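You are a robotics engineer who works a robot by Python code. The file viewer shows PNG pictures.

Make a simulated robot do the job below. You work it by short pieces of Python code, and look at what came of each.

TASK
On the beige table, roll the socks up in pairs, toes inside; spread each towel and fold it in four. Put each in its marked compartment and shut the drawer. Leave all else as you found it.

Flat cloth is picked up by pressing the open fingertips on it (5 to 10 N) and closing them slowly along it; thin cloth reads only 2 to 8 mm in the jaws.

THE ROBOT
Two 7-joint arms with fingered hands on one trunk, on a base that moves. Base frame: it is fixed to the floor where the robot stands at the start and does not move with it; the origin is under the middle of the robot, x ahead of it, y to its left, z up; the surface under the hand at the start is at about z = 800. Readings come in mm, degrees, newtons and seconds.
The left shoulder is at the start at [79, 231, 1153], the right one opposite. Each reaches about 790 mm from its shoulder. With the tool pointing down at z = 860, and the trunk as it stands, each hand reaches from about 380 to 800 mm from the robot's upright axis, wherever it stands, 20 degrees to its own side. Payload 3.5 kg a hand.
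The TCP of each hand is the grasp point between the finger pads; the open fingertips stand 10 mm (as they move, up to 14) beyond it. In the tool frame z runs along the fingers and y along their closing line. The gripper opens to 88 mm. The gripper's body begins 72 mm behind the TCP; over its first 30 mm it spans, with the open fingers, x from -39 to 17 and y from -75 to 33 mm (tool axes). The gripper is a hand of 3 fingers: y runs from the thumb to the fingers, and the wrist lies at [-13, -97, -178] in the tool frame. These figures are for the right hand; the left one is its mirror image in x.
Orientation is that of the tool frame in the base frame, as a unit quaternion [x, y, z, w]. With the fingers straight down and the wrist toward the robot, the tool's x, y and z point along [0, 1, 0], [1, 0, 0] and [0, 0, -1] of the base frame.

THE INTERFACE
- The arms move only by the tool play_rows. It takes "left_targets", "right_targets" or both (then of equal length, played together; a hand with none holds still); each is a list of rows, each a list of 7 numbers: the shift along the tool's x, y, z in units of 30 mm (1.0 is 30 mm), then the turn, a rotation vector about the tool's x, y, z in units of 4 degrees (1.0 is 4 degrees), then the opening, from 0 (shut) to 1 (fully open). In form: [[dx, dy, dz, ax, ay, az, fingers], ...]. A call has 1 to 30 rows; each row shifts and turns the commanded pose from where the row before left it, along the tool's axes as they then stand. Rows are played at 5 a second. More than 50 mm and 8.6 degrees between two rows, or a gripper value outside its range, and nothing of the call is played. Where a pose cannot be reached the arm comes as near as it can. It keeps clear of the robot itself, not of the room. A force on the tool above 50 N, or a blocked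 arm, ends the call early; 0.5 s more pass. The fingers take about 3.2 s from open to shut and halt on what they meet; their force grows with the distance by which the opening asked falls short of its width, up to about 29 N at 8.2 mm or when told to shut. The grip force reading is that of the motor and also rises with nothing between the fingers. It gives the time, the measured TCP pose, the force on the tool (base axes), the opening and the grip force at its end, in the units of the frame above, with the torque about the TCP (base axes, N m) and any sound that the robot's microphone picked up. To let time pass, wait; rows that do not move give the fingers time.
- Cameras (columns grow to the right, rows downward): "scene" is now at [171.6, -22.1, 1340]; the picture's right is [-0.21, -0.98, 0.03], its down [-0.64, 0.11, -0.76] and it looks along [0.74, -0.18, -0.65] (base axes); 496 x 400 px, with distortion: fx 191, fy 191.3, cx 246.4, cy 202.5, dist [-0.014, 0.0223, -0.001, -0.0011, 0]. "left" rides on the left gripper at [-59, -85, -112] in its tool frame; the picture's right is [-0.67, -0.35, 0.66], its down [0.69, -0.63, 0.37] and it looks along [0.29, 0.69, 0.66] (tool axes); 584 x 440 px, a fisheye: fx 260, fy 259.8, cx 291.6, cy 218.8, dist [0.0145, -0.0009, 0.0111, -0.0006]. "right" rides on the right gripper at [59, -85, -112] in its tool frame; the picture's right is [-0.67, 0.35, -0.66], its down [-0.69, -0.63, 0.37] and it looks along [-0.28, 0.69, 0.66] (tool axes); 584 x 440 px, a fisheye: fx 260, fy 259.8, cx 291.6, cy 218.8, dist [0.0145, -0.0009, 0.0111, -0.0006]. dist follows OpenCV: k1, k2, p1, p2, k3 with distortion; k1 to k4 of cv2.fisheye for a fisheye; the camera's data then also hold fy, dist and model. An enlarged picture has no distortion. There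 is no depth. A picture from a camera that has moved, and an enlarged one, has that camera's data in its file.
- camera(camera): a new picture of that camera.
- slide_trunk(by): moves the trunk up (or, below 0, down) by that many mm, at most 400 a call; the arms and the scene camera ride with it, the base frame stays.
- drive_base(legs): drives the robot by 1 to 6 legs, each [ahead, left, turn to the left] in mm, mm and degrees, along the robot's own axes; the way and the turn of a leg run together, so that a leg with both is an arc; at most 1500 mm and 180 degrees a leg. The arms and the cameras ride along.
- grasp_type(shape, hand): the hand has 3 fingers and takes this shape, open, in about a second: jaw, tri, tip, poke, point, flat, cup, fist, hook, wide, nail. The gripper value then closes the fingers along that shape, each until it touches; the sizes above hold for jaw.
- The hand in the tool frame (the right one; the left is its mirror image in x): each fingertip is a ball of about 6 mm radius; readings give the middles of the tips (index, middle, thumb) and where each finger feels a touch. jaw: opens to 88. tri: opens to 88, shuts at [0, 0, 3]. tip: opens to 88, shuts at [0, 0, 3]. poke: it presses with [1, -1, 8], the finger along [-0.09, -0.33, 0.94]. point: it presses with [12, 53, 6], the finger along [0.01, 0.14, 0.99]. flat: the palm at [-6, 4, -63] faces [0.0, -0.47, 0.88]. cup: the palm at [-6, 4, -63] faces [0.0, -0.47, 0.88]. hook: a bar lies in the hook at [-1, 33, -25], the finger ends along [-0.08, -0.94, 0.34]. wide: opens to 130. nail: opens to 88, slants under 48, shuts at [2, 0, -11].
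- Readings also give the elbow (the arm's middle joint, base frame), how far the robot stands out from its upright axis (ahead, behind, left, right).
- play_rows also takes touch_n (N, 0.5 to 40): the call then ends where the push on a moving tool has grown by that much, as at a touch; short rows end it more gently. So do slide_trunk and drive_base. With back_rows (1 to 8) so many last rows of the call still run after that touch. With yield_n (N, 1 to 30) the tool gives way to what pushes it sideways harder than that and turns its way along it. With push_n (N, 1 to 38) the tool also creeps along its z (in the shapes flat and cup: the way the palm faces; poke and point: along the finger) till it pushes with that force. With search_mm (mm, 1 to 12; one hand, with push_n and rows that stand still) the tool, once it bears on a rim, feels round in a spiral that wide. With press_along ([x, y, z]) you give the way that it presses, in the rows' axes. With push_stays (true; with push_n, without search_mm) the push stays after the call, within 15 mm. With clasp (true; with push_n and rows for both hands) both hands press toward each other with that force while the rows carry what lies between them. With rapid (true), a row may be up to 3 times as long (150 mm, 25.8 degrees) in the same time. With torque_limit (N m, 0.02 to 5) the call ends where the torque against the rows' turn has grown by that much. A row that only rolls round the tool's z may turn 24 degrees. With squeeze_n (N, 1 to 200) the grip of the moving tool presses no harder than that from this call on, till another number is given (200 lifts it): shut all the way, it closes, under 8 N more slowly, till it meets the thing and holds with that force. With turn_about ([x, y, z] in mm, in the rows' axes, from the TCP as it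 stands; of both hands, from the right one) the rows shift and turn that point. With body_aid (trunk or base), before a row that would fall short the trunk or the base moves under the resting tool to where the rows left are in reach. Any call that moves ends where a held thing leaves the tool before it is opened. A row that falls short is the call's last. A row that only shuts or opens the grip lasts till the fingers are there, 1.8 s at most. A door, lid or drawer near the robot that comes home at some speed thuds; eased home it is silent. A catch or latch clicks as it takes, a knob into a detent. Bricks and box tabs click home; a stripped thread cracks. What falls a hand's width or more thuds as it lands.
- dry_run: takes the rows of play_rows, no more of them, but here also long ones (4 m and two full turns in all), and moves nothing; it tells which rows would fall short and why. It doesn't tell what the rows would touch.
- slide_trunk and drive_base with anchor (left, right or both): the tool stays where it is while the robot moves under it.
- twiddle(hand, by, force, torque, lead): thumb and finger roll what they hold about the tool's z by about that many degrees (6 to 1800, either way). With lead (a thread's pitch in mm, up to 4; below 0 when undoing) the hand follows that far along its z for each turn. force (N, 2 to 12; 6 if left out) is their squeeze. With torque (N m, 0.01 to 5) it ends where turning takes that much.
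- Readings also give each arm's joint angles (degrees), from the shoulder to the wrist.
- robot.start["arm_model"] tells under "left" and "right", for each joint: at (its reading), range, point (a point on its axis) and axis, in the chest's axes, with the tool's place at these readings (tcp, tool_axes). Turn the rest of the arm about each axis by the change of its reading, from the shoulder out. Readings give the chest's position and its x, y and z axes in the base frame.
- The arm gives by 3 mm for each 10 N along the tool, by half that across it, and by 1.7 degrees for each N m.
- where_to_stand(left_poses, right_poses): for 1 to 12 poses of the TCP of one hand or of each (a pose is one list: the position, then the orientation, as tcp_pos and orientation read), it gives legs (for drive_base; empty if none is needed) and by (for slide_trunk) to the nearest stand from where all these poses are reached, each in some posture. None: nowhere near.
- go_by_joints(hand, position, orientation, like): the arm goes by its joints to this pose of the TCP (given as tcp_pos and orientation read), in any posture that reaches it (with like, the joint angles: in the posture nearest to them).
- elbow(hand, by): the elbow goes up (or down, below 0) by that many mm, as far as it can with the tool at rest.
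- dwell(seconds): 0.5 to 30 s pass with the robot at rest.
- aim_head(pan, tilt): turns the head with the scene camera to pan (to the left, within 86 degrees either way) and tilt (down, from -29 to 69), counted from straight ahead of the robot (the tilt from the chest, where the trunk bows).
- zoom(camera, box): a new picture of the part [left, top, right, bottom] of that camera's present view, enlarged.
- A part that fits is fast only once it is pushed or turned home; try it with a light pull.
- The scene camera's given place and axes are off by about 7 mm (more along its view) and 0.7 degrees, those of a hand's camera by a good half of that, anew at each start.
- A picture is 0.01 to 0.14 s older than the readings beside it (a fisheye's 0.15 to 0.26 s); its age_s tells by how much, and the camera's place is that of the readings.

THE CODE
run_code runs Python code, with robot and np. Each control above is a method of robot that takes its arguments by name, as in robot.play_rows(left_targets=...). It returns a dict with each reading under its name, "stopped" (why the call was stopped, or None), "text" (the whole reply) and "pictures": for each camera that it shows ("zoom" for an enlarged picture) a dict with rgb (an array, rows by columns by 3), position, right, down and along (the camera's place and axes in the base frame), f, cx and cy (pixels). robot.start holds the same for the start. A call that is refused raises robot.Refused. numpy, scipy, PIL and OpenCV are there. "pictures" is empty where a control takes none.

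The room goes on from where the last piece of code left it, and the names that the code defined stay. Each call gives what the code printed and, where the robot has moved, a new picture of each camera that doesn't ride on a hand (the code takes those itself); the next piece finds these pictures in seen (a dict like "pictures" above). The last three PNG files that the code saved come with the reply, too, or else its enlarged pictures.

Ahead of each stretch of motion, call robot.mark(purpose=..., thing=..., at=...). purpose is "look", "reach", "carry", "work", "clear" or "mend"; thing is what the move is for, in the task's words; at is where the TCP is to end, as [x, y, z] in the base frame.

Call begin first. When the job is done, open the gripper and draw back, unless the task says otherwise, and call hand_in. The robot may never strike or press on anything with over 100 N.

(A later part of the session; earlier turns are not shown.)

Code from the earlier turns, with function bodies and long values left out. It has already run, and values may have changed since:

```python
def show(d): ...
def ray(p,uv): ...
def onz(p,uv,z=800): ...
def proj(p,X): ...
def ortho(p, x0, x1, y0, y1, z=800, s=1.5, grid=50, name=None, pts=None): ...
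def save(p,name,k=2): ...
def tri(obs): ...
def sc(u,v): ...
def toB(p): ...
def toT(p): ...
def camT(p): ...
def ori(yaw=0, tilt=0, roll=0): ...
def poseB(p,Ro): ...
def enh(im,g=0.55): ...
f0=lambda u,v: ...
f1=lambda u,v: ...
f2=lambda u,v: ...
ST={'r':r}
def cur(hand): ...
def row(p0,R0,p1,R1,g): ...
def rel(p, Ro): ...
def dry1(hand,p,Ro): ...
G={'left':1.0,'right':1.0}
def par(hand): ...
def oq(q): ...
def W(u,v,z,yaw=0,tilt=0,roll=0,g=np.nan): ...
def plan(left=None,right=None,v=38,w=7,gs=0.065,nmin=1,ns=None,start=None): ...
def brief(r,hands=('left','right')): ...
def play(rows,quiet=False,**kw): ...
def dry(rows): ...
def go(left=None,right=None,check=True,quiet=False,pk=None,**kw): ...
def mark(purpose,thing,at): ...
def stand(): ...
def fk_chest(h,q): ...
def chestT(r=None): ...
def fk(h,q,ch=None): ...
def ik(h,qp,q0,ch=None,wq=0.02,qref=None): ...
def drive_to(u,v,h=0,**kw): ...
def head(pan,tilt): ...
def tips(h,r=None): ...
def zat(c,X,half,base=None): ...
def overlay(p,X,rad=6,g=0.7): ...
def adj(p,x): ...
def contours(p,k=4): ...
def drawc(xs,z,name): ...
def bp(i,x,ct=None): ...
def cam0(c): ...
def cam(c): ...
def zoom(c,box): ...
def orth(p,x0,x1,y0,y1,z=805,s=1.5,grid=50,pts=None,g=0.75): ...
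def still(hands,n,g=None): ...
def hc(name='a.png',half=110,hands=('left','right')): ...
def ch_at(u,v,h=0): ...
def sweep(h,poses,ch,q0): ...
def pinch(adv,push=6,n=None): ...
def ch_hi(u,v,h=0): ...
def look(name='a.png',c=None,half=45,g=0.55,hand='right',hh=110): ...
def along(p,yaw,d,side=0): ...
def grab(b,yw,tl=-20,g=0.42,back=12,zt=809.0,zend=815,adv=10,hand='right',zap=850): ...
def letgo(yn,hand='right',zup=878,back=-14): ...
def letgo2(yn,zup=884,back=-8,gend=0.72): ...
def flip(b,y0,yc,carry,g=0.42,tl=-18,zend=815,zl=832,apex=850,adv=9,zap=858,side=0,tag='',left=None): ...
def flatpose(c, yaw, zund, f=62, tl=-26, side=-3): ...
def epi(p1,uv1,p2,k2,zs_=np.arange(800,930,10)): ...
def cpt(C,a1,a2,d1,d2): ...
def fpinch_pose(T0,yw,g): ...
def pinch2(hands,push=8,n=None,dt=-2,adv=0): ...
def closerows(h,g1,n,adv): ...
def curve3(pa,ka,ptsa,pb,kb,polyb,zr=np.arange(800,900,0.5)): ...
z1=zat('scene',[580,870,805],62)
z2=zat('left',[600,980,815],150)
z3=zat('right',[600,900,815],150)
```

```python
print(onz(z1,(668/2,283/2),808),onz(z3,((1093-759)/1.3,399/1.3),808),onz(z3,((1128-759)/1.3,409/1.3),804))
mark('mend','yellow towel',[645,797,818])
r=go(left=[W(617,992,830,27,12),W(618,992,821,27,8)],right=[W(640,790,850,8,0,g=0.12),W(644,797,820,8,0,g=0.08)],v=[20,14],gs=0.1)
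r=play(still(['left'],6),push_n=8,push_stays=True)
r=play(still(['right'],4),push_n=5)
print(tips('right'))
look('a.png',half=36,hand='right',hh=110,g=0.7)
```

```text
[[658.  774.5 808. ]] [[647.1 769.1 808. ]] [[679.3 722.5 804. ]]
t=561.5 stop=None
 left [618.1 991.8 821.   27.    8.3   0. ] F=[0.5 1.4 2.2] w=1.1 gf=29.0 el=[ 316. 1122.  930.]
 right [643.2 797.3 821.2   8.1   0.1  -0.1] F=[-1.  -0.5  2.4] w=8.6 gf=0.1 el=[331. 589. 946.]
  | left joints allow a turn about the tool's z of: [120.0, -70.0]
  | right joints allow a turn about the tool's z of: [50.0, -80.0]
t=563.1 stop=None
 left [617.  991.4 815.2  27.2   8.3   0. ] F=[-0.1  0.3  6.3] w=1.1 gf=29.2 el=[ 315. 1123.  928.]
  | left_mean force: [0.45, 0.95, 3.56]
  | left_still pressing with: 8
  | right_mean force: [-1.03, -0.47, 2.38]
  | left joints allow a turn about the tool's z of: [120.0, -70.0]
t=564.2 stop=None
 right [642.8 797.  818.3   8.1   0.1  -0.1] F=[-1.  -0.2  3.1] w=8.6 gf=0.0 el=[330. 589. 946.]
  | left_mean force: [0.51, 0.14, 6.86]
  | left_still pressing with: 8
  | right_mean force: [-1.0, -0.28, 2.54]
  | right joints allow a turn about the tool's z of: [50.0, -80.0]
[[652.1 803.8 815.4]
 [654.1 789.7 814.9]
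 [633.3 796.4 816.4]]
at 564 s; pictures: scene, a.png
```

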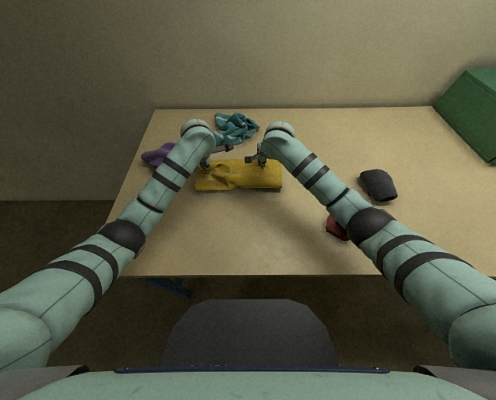

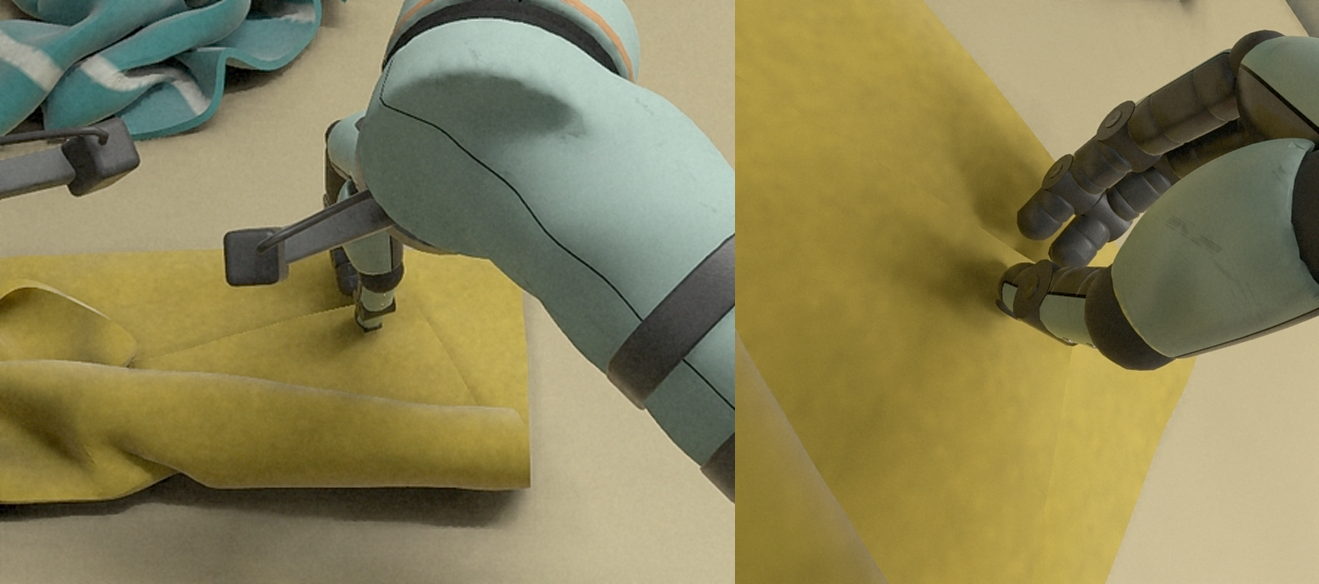

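```python
r=go(right=[W(622,794,819,8,0),W(622,794,816.5,8,0)],v=14)
r=play(still(['right'],4),push_n=5); print(tips('right'))
p0=par('right')
r=go(right=[W(p0[0]+26,p0[1]-44,p0[2],8,0)],v=7,pk=dict(push_n=5))
z1=zat('scene',[600,870,805],62); save(enh(z1['rgb'],.7),'b.png',2)
look('a.png',half=36,hand='right',hh=130,g=0.7)
```

```text
t=565.9 stop=None
 right [622.2 794.5 816.9   8.1   0.1  -0.1] F=[-0.8 -1.1  3.4] w=5.7 gf=0.1 el=[318. 580. 933.]
  | left_still pressing with: 8
  | right joints allow a turn about the tool's z of: [60.0, -100.0]
t=567.2 stop=None
 right [622.  794.2 815.4   8.1   0.1  -0.1] F=[-0.6 -0.7  2.5] w=9.2 gf=7.9 el=[318. 580. 932.]
  | left_mean force: [-0.28, 0.86, 8.13]
  | left_still pressing with: 8
  | right_mean force: [-0.77, -0.76, 3.44]
  | right joints allow a turn about the tool's z of: [60.0, -90.0]
[[626.7 799.9 814.3]
 [630.  786.8 813.5]
 [620.5 794.6 816. ]]
t=568.7 stop=stopped in row 5 (right hand): the held thing left the tool; the commanded pose is now the measured one
 right [631.3 778.9 814.7   8.    0.1  -0.1] F=[0.7 1.3 3.8] w=7.3 gf=0.0 el=[319. 572. 935.]
  | left_still pressing with: 8
  | right joints allow a turn about the tool's z of: [60.0, -90.0]
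  | stopped in row 5 (right hand): the held thing left the tool; the commanded pose is now the measured one
at 569 s; pictures: scene, b.png, a.png
```

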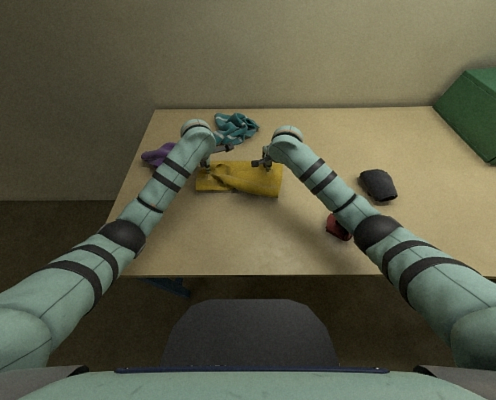

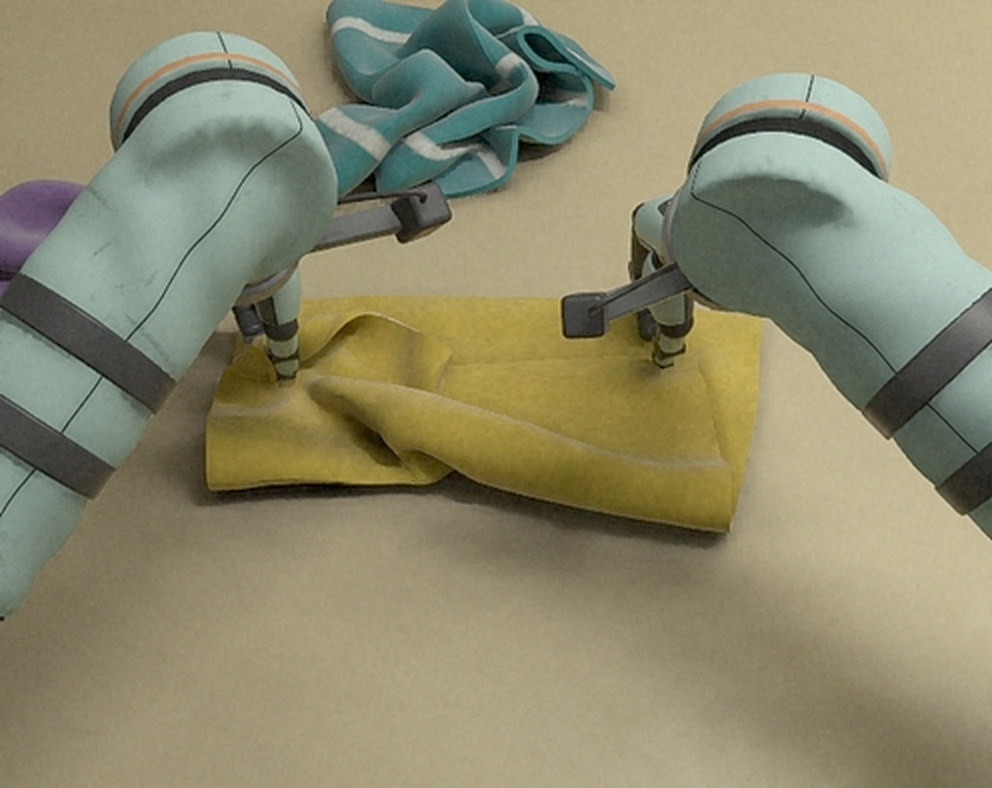

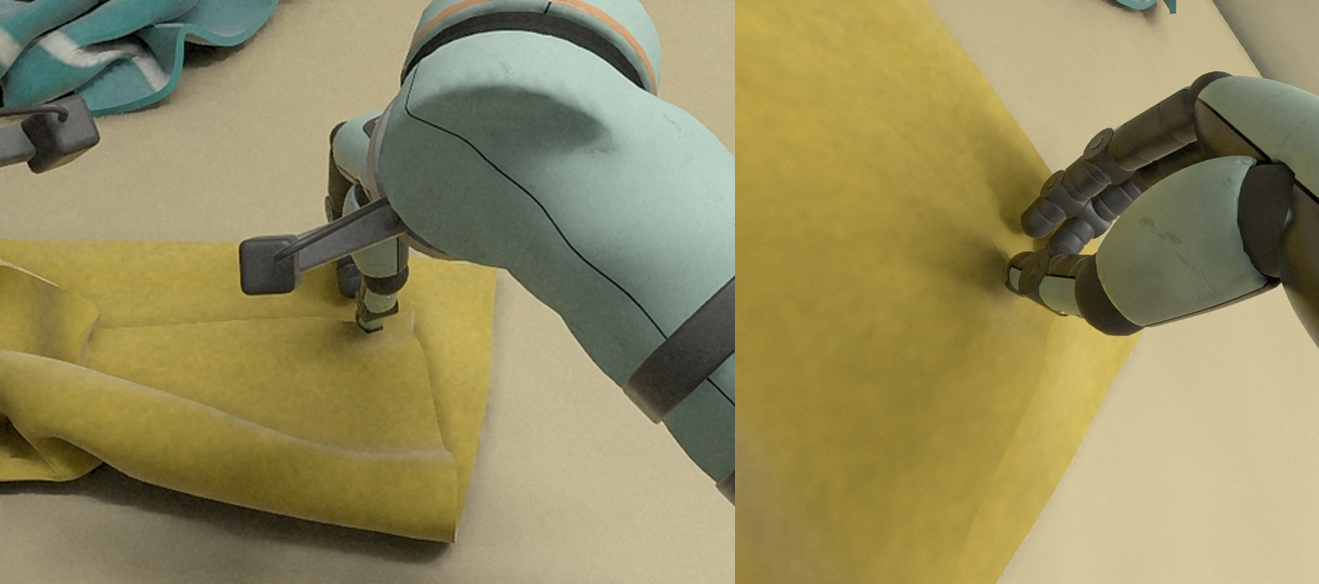

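```python
Bq=onz(z1,(697/2,357/2),808)[0]; Dd=onz(z1,(762/2,318/2),804)[0]; print(Bq,Dd,tips('right'))
p0=par('right')
r=go(right=[W(p0[0]+24,p0[1]-28,p0[2],8,-1,g=0.12)],v=6,pk=dict(push_n=5))
z1=zat('scene',[600,870,805],62); save(enh(z1['rgb'],.7),'b.png',2)
look('a.png',half=36,hand='right',hh=130,g=0.7)
```

```text
[625.6 760.3 808. ] [658.6 719.9 804. ] [[639.6 785.5 812. ]
 [642.3 771.7 811.4]
 [621.2 777.  813.3]]
t=570.7 stop=None
 right [654.7 752.  814.7   8.   -0.6  -0. ] F=[-0.7  0.8  4.1] w=11.2 gf=0.0 el=[326. 561. 945.]
  | left_still pressing with: 8
  | right joints allow a turn about the tool's z of: [80.0, -80.0]
at 571 s; pictures: scene, b.png, a.png
```

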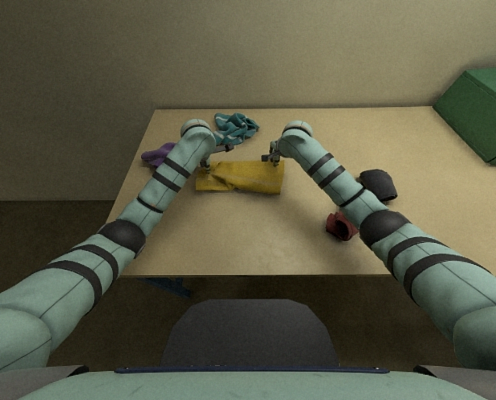

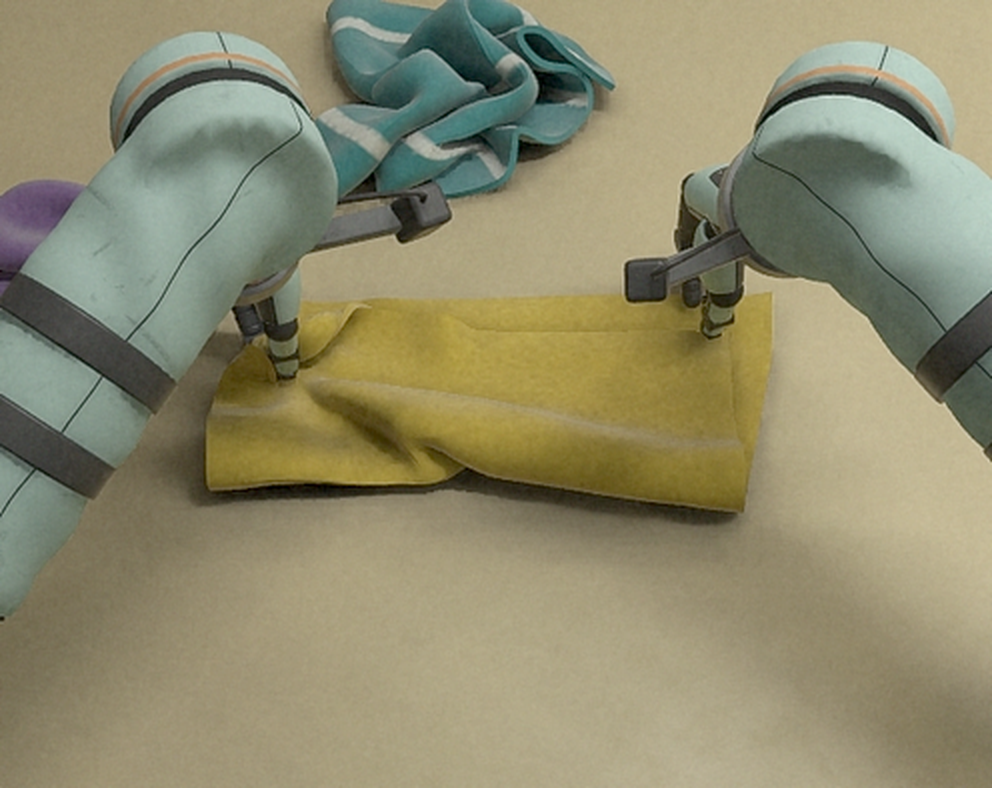

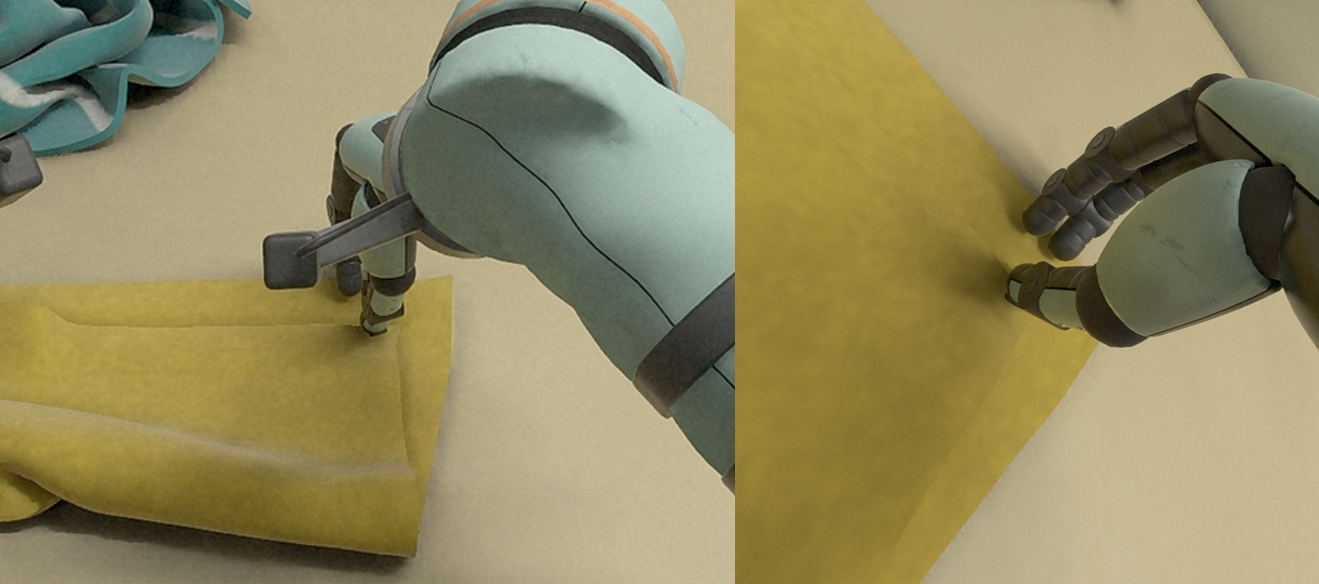

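```python
Bq=onz(z1,(731/2,330/2),808)[0]; Dd=onz(z1,(772/2,293/2),804)[0]; print(Bq,Dd,onz(z1,(600/2,296/2),804),tips('right'))
p0=par('right')
r=go(right=[W(p0[0],p0[1],827,6,0,g=0.14),W(649,766,827,2,0,g=0.32),W(649,766,817,2,0,g=0.32)],v=10,gs=0.1)
r=play(still(['right'],4),push_n=5); print(tips('right'))
p0=par('right')
r=go(right=[W(p0[0]+3,p0[1]-27,p0[2],2,0)],v=6,pk=dict(push_n=5))
z1=zat('scene',[600,870,805],62); save(enh(z1['rgb'],.7),'b.png',2)
look('a.png',half=36,hand='right',hh=130,g=0.7)
```

```text
[645.6 739.4 808. ] [678.3 711.9 804. ] [[676.9 812.3 804. ]] [[665.7 758.3 811.9]
 [666.7 743.8 811.4]
 [642.9 749.5 812.4]]
t=571.9 stop=None
 right [649.1 765.7 816.8   2.2  -0.6   0.1] F=[-0.4 -0.8  2.4] w=27.7 gf=0.1 el=[325. 577. 941.]
  | left_still pressing with: 8
  | right joints allow a turn about the tool's z of: [80.0, -90.0]
t=573.2 stop=None
 right [649.4 765.7 815.5   2.2  -0.4   0.3] F=[-0.2 -0.7  5.2] w=25.7 gf=0.0 el=[324. 578. 941.]
  | left_mean force: [-0.02, 0.58, 7.92]
  | left_still pressing with: 8
  | right_mean force: [-0.26, -0.55, 3.9]
  | right joints allow a turn about the tool's z of: [70.0, -90.0]
[[669.3 771.1 812.4]
 [670.4 757.5 812.7]
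 [629.5 764.8 812.4]]
t=574.7 stop=None
 right [651.6 739.4 814.6   2.1   0.3  -0.2] F=[-0.7  3.1  4.9] w=29.3 gf=0.0 el=[322. 563. 941.]
  | left_still pressing with: 8
  | right joints allow a turn about the tool's z of: [80.0, -90.0]
at 575 s; pictures: scene, b.png, a.png
```

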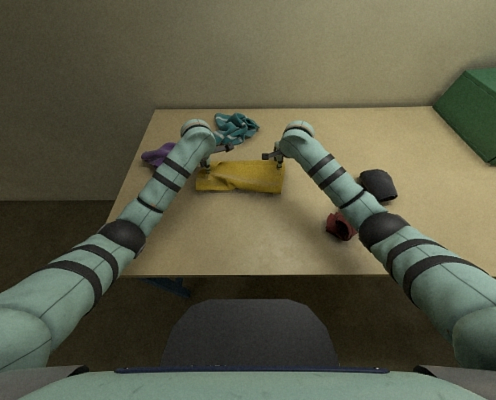

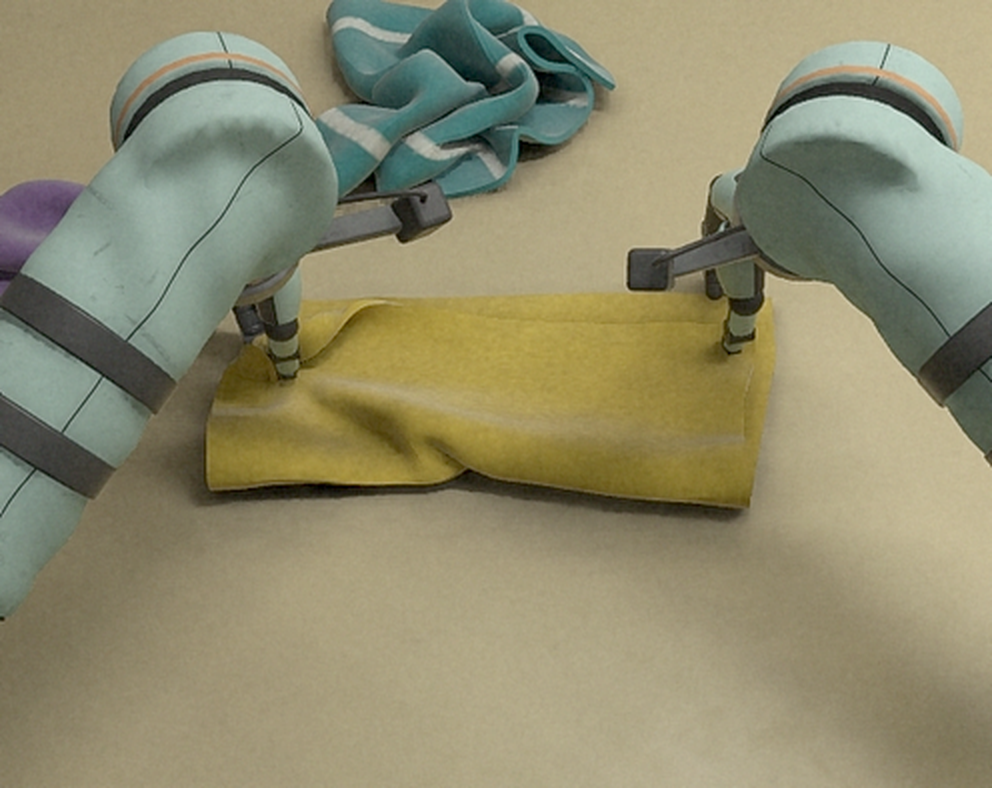

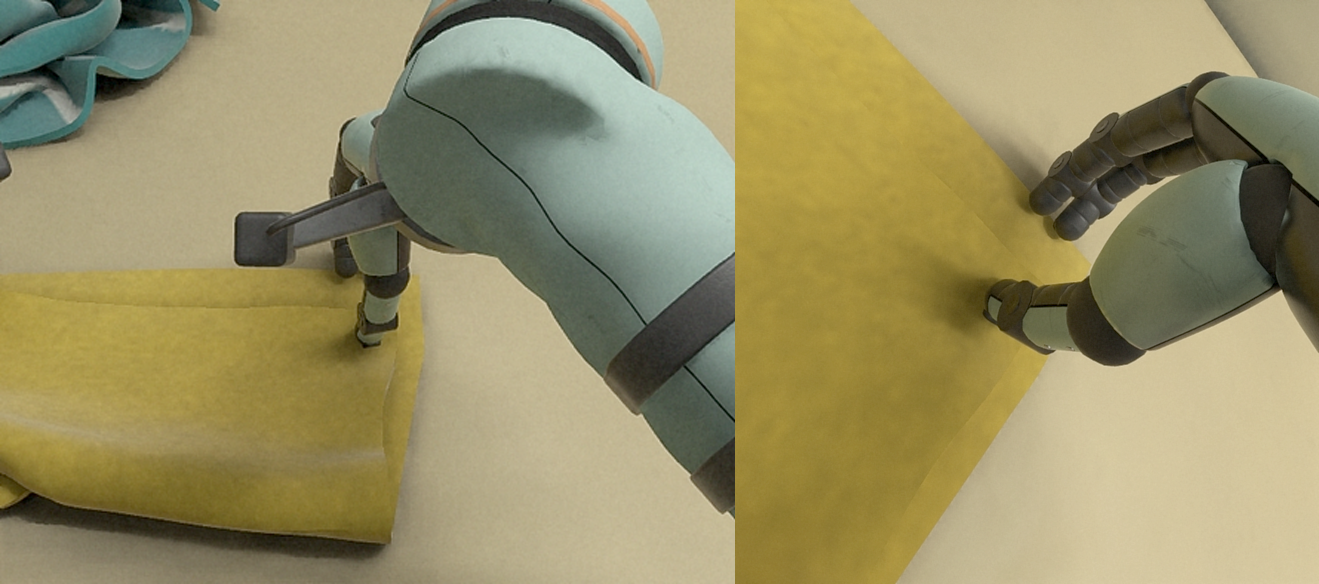

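```python
r=play({'right':[[0,-1/30,0,2.5/4,0,0,G['right']]]*2+still(['right'],2)['right']},push_n=7); print(tips('right'))
r=play({'right':closerows('right',0.11,5,+9)},push_n=7); print(tips('right'))
z1=zat('scene',[600,870,805],62); save(enh(z1['rgb'],.7),'b.png',2)
look('a.png',half=36,hand='right',hh=130,g=0.7)
```

```text
t=576.0 stop=None
 right [650.3 738.8 814.2   2.    4.9  -0.1] F=[0.3 0.6 6.1] w=27.1 gf=0.0 el=[329. 571. 949.]
  | left_mean force: [0.02, -0.02, 7.86]
  | left_still pressing with: 8
  | right_mean force: [0.95, 0.7, 5.81]
  | right joints allow a turn about the tool's z of: [70.0, -80.0]
[[669.8 744.1 809.2]
 [670.9 730.5 809.6]
 [629.1 737.2 812.8]]
t=577.5 stop=None
 right [658.6 738.7 812.4   2.    5.   -0.1] F=[-0.2  0.4  7. ] w=10.6 gf=12.3 el=[335. 574. 954.]
  | left_still pressing with: 8
  | right joints allow a turn about the tool's z of: [70.0, -70.0]
[[666.8 741.6 810.3]
 [668.  730.2 809.1]
 [653.6 739.4 812.2]]
at 578 s; pictures: scene, b.png, a.png
```

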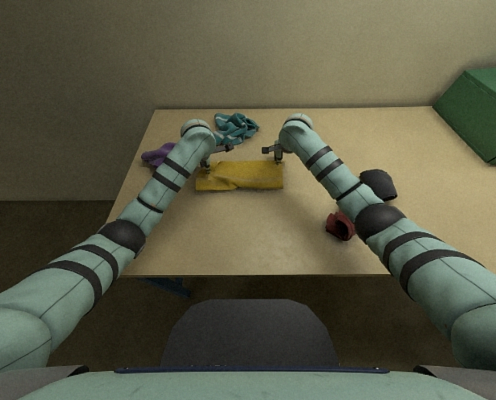

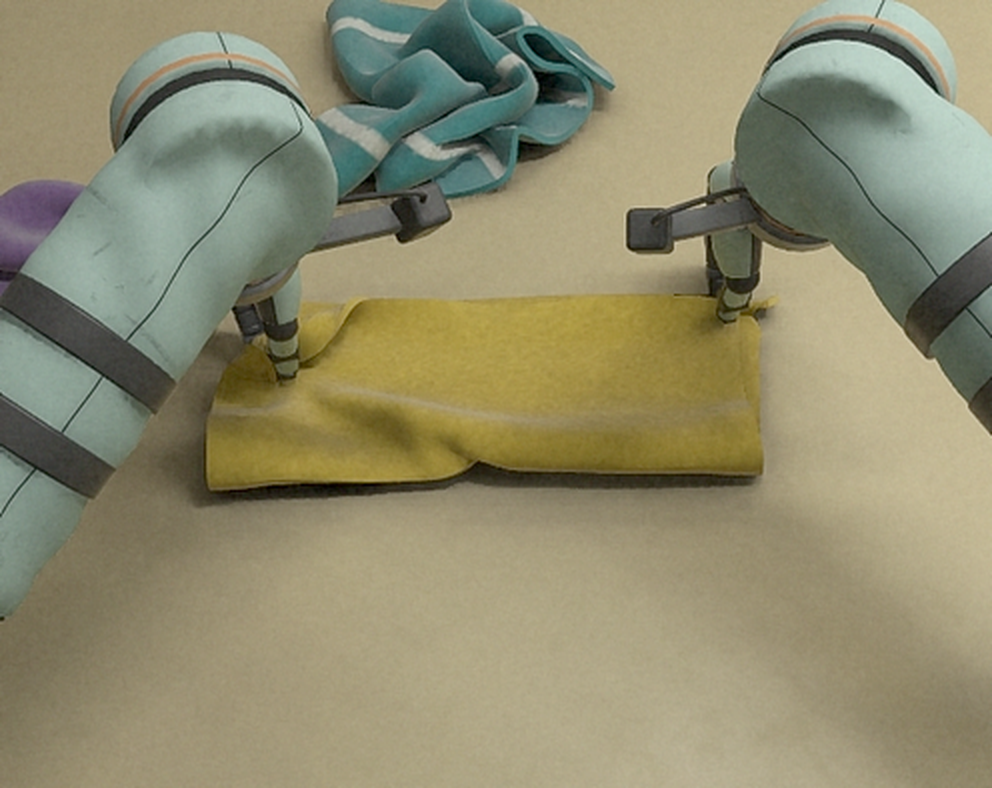

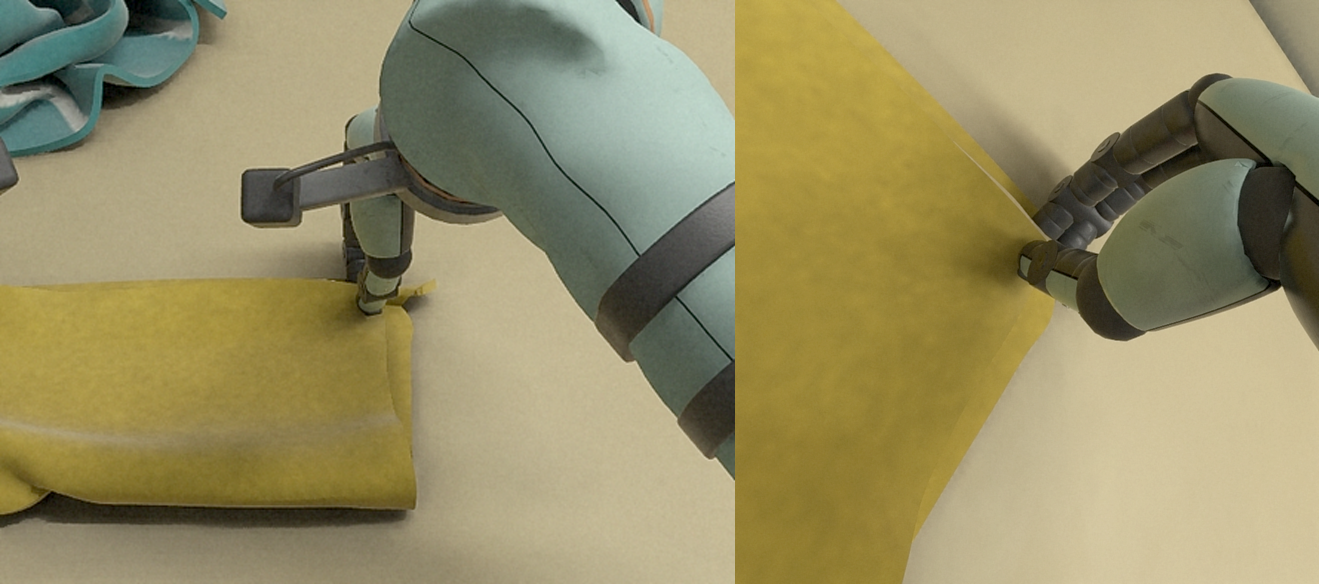

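```python
mark('clear','yellow towel',[660,1010,860])
pl_,pr_=par('left'),par('right')
L=[W(pl_[0]+2,pl_[1],826,27,12,g=0.1),W(*along(pl_,27,16),832,25,14,g=0.5),W(*along(pl_,22,44),838,22,12,g=0.62),W(*along(pl_,20,56),868,18,8,g=0.62)]
Rr=[W(pr_[0],pr_[1],820,2,4,g=0.17),W(pr_[0],pr_[1],840,4,2,g=0.3),W(640,725,865,20,0,g=0.5),W(625,710,880,35,0,g=0.6)]
r=go(left=L,right=Rr,v=12,gs=0.1)
z1=zat('scene',[600,870,805],62); save(enh(z1['rgb'],.7),'b.png',2)
z2=zat('left',[640,980,815],130); z3=zat('right',[640,760,815],130); save(np.hstack([enh(z2['rgb'],.7),enh(z3['rgb'],.7)]),'c.png',1.3)
```

```text
t=581.1 stop=None
 left [ 668.7 1010.4  865.9   17.9    8.1    0.2] F=[ 0.3  0.9 -0.3] w=54.6 gf=0.1 el=[ 350. 1127.  974.]
 right [625.6 710.1 878.   35.    0.1  -0.2] F=[ 0.1 -0.6  1.3] w=52.6 gf=0.1 el=[318. 504. 962.]
  | left joints allow a turn about the tool's z of: [90.0, -60.0]
  | right joints allow a turn about the tool's z of: [140.0, -80.0]
at 581 s; pictures: scene, b.png, c.png
```

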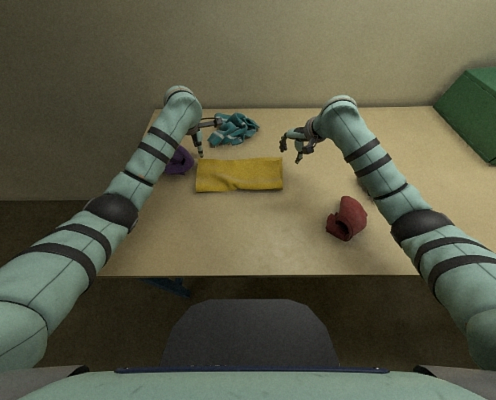

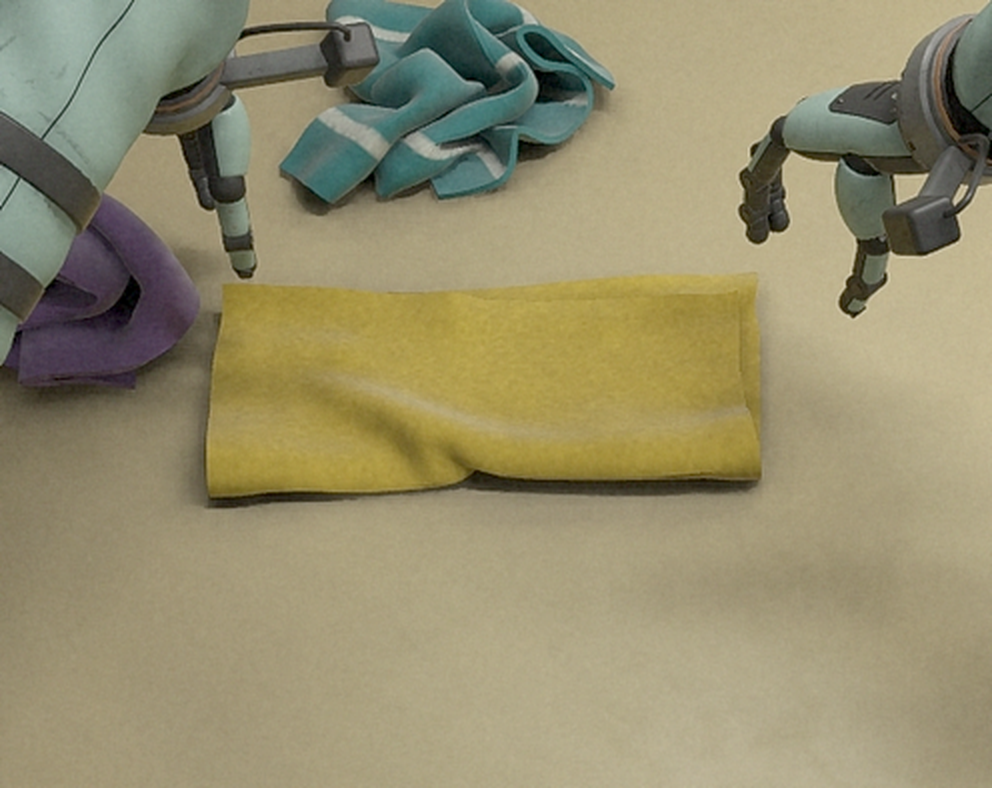

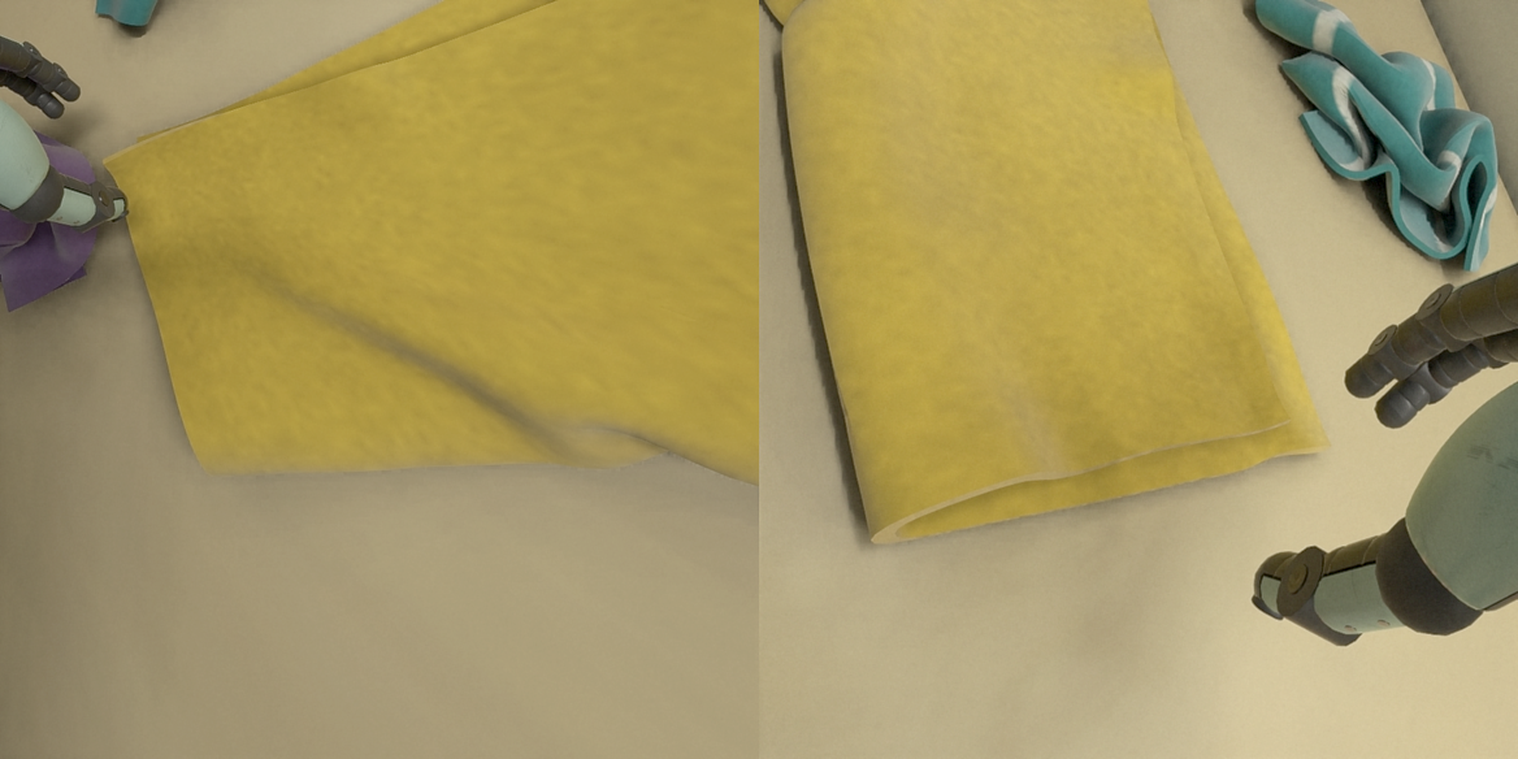

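```python
for n,uv,z in [('A',(224,285),810),('foldL',(209,497),812),('foldR',(761,478),812),('D',(757,272),804),('B',(738,292),808),('midL',(211,380),810),('midR',(760,380),804)]: print(n,onz(z1,np.array(uv)/2,z).round(1))
poses=[W(618,1002,850,-90,-6),W(618,1002,813,-90,-6),W(618,960,890,-90,0),W(618,880,930,-88,8),W(618,810,885,-86,14),W(618,780,840,-85,15),W(618,730,845,-82,12)]
q0=ST['r']['left_joint angles']
for (u,v) in [(14,847),(25,790),(25,750),(25,720)]:
    print(u,v,[round(e,1) for q,e,el in sweep('left',poses,ch_at(u,v),q0)])
print(stand())
```

```text
A [[ 682.1 1030.6  810. ]]
foldL [[ 529.8 1018.   812. ]]
foldR [[539.4 734.5 812. ]]
D [[695.5 719.  804. ]]
B [[675.4 732.7 808. ]]
midL [[ 610.  1028.3  810. ]]
midR [[612.3 726.  804. ]]
14 847 [np.float64(0.1), np.float64(0.0), np.float64(0.0), np.float64(0.0), np.float64(0.0), np.float64(3.4), np.float64(12.9)]
25 790 [np.float64(0.1), np.float64(0.0), np.float64(0.0), np.float64(0.0), np.float64(0.0), np.float64(0.0), np.float64(0.0)]
25 750 [np.float64(0.1), np.float64(0.0), np.float64(0.0), np.float64(0.0), np.float64(0.0), np.float64(0.0), np.float64(0.0)]
25 720 [np.float64(0.1), np.float64(0.0), np.float64(0.0), np.float64(0.0), np.float64(0.0), np.float64(0.0), np.float64(0.0)]
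[ 13.9 846.8  -0.3]
at 581 s; pictures: none, as the robot has not moved
```

```python
mark('reach','yellow towel',[618,1003,813])
r=drive_to(25,778,0)
g0=0.61; yw=-90; c=np.array([618,1028.5+8-(g0*88+12)/2])
r=go(left=[W(650,985,872,-40,0,g=g0),W(*c,850,yw,-6),W(*c,826,yw,-6)],right=[W(560,615,905,40,-2),W(500,590,925,45,-4),W(490,585,928,45,-4,g=0.5)],v=[25,25,14],w=7.5)
z2=zat('left',[618,1020,808],130); save(enh(z2['rgb'],.7),'a.png',1.4); print(tips('left'))
print(proj(z2,[[682,1030.6,810],[610,1028.3,810],[530,1018,812]])*1.4)
```

```text
stand [ 30.8 782.    0.3]
t=582.7 stop=None
 left [679.7 942.  865.8  18.2   8.1   0.2] F=[-0.4  1.5  0.7] w=54.6 gf=0.0 el=[ 360. 1058.  974.]
 right [637.9 641.7 877.7  35.1  -0.   -0.3] F=[-0.  -1.3  1.4] w=52.6 gf=0.1 el=[331. 435. 961.]
t=587.2 stop=None
 left [ 617.4 1004.1  826.   -89.9   -6.1   -0.1] F=[0.5 1.6 2.4] w=54.6 gf=0.1 el=[ 340. 1131.  979.]
 right [489.5 585.7 928.2  44.9  -3.9  -0.1] F=[ 1.1 -1.4  0.6] w=42.2 gf=0.0 el=[236. 328. 960.]
  | left joints allow a turn about the tool's z of: [30.0, -210.0]
  | right joints allow a turn about the tool's z of: [80.0, -110.0]
[[ 612.2  970.4  826.5]
 [ 626.5  971.6  826.2]
 [ 616.7 1037.7  819.1]]
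[[214.6 470.6]
 [390.5 318.3]
 [619.1  74.1]]
at 587 s; pictures: scene, a.png
```

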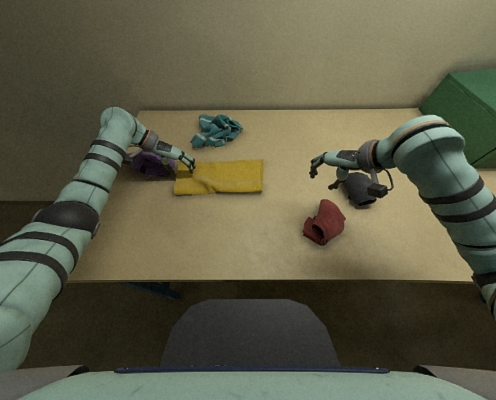

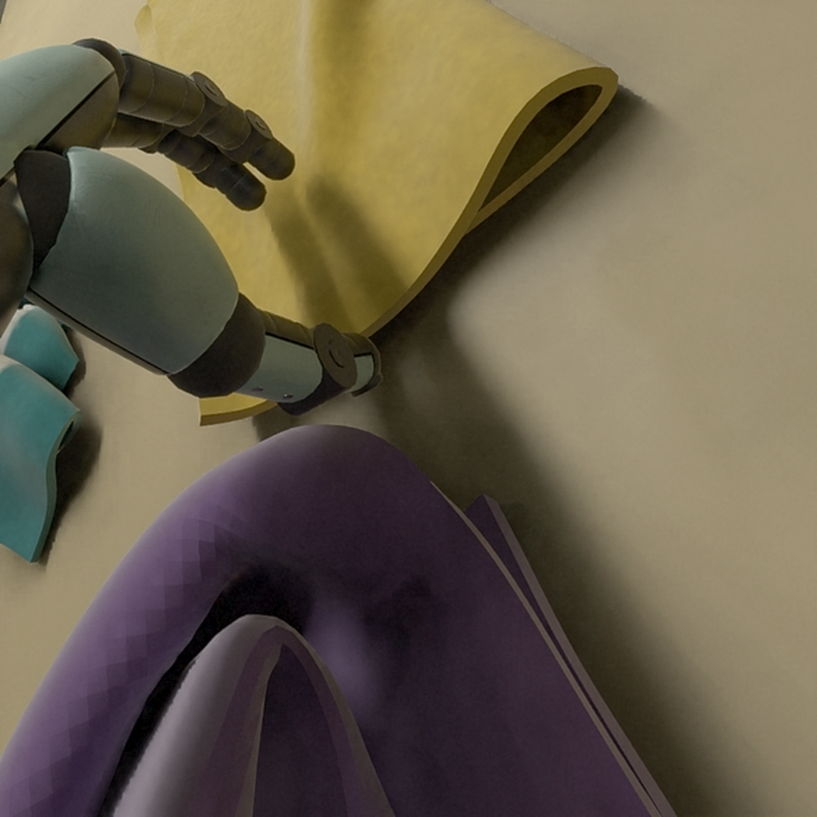

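```python
r=go(left=[W(618,1003,813.5,yw,-6.5)],v=12)
r=play(still(['left'],4),push_n=8); print(tips('left'))
r=play({'left':closerows('left',0.0,14,+14)+[[0,0,0,0,0,0,0.]]*2},push_n=8); print(tips('left'))
look('a.png',half=36,hand='left',hh=110,g=0.7)
```

```text
t=587.9 stop=None
 left [ 618.4 1002.7  814.2  -89.8   -6.2   -0.2] F=[0.5 1.5 2.2] w=54.6 gf=0.0 el=[ 341. 1127.  976.]
  | left joints allow a turn about the tool's z of: [20.0, -210.0]
t=589.4 stop=None
 left [ 618.9 1002.5  813.3  -89.9   -6.2   -0.1] F=[0.3 1.5 6.7] w=54.1 gf=0.0 el=[ 341. 1126.  976.]
  | left_mean force: [1.21, 1.95, 6.24]
  | left_touch: [-, -, [-3.2, -38.7, 9.1]]
  | right_mean force: [0.9, -1.4, 0.61]
  | left joints allow a turn about the tool's z of: [20.0, -210.0]
[[ 613.6  968.8  813.8]
 [ 627.9  970.   813.6]
 [ 618.8 1035.8  808.2]]
t=592.8 stop=None
 left [619.2 988.8 813.  -89.7  -6.5   0.1] F=[0.6 3.9 9. ] w=9.5 gf=28.8 el=[ 342. 1121.  973.]
  | left_mean force: [0.97, 3.84, 8.73]
  | right_mean force: [0.73, -1.65, 0.85]
  | left joints allow a turn about the tool's z of: [20.0, -210.0]
[[613.1 979.2 810.9]
 [628.5 980.  811.3]
 [617.8 993.5 811.8]]
at 593 s; pictures: scene, a.png
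```

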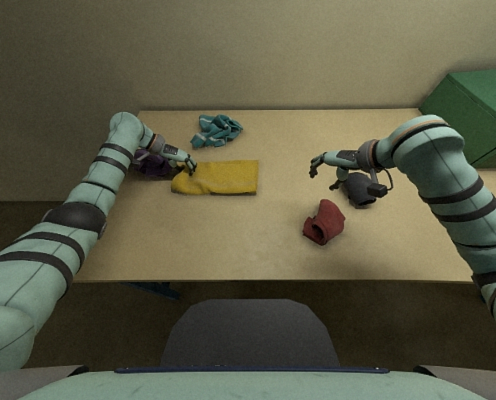

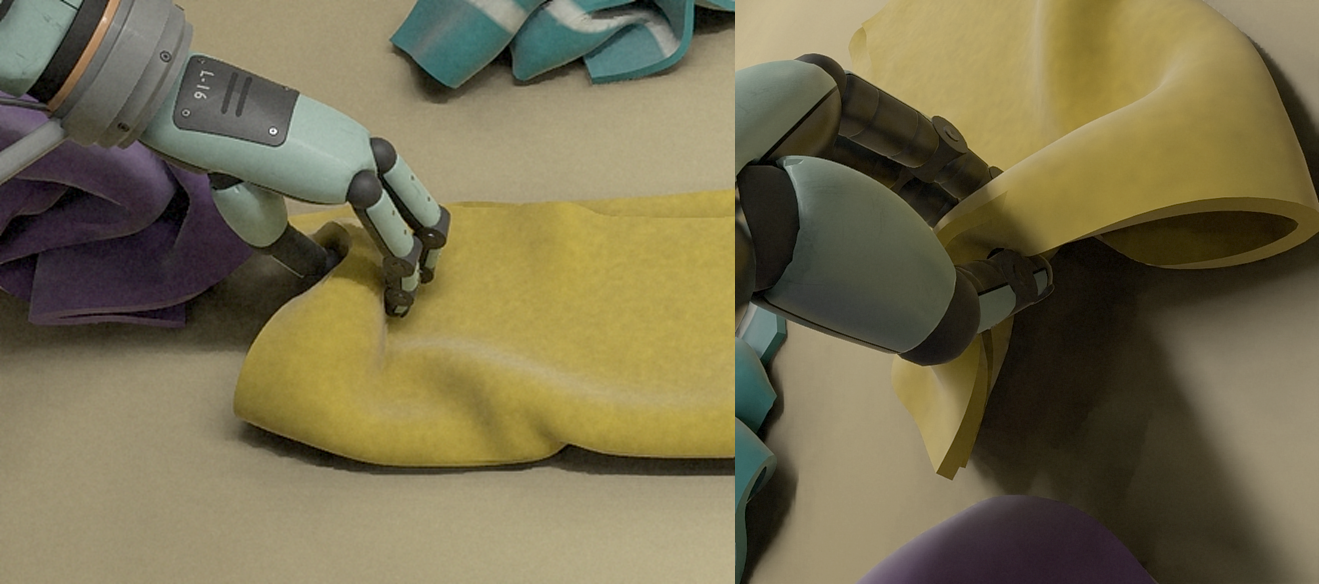

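```python
mark('work','yellow towel',[619,796,848])
r=go(left=[W(619,965,868,-90,0),W(619,895,912,-90,12),W(619,830,890,-90,22),W(619,798,850,-90,26)],v=18)
z1=zat('scene',[610,830,815],48); save(enh(z1['rgb'],.7),'b.png',2); save(orth(z1,480,740,680,960,z=810,s=3),'a.png',1)
z2=zat('left',[610,850,815],150); z3=zat('right',[610,800,825],90); save(np.hstack([enh(z2['rgb'],.7),enh(z3['rgb'],.7)]),'c.png',1.3)
```

```text
t=597.0 stop=None
 left [617.8 797.5 846.6 -90.5  25.9  -0.1] F=[-0.3  0.8  3.3] w=4.6 gf=29.1 el=[ 393.  973. 1040.]
  | left joints allow a turn about the tool's z of: [10.0, -130.0]
at 597 s; pictures: scene, b.png, a.png, c.png
```

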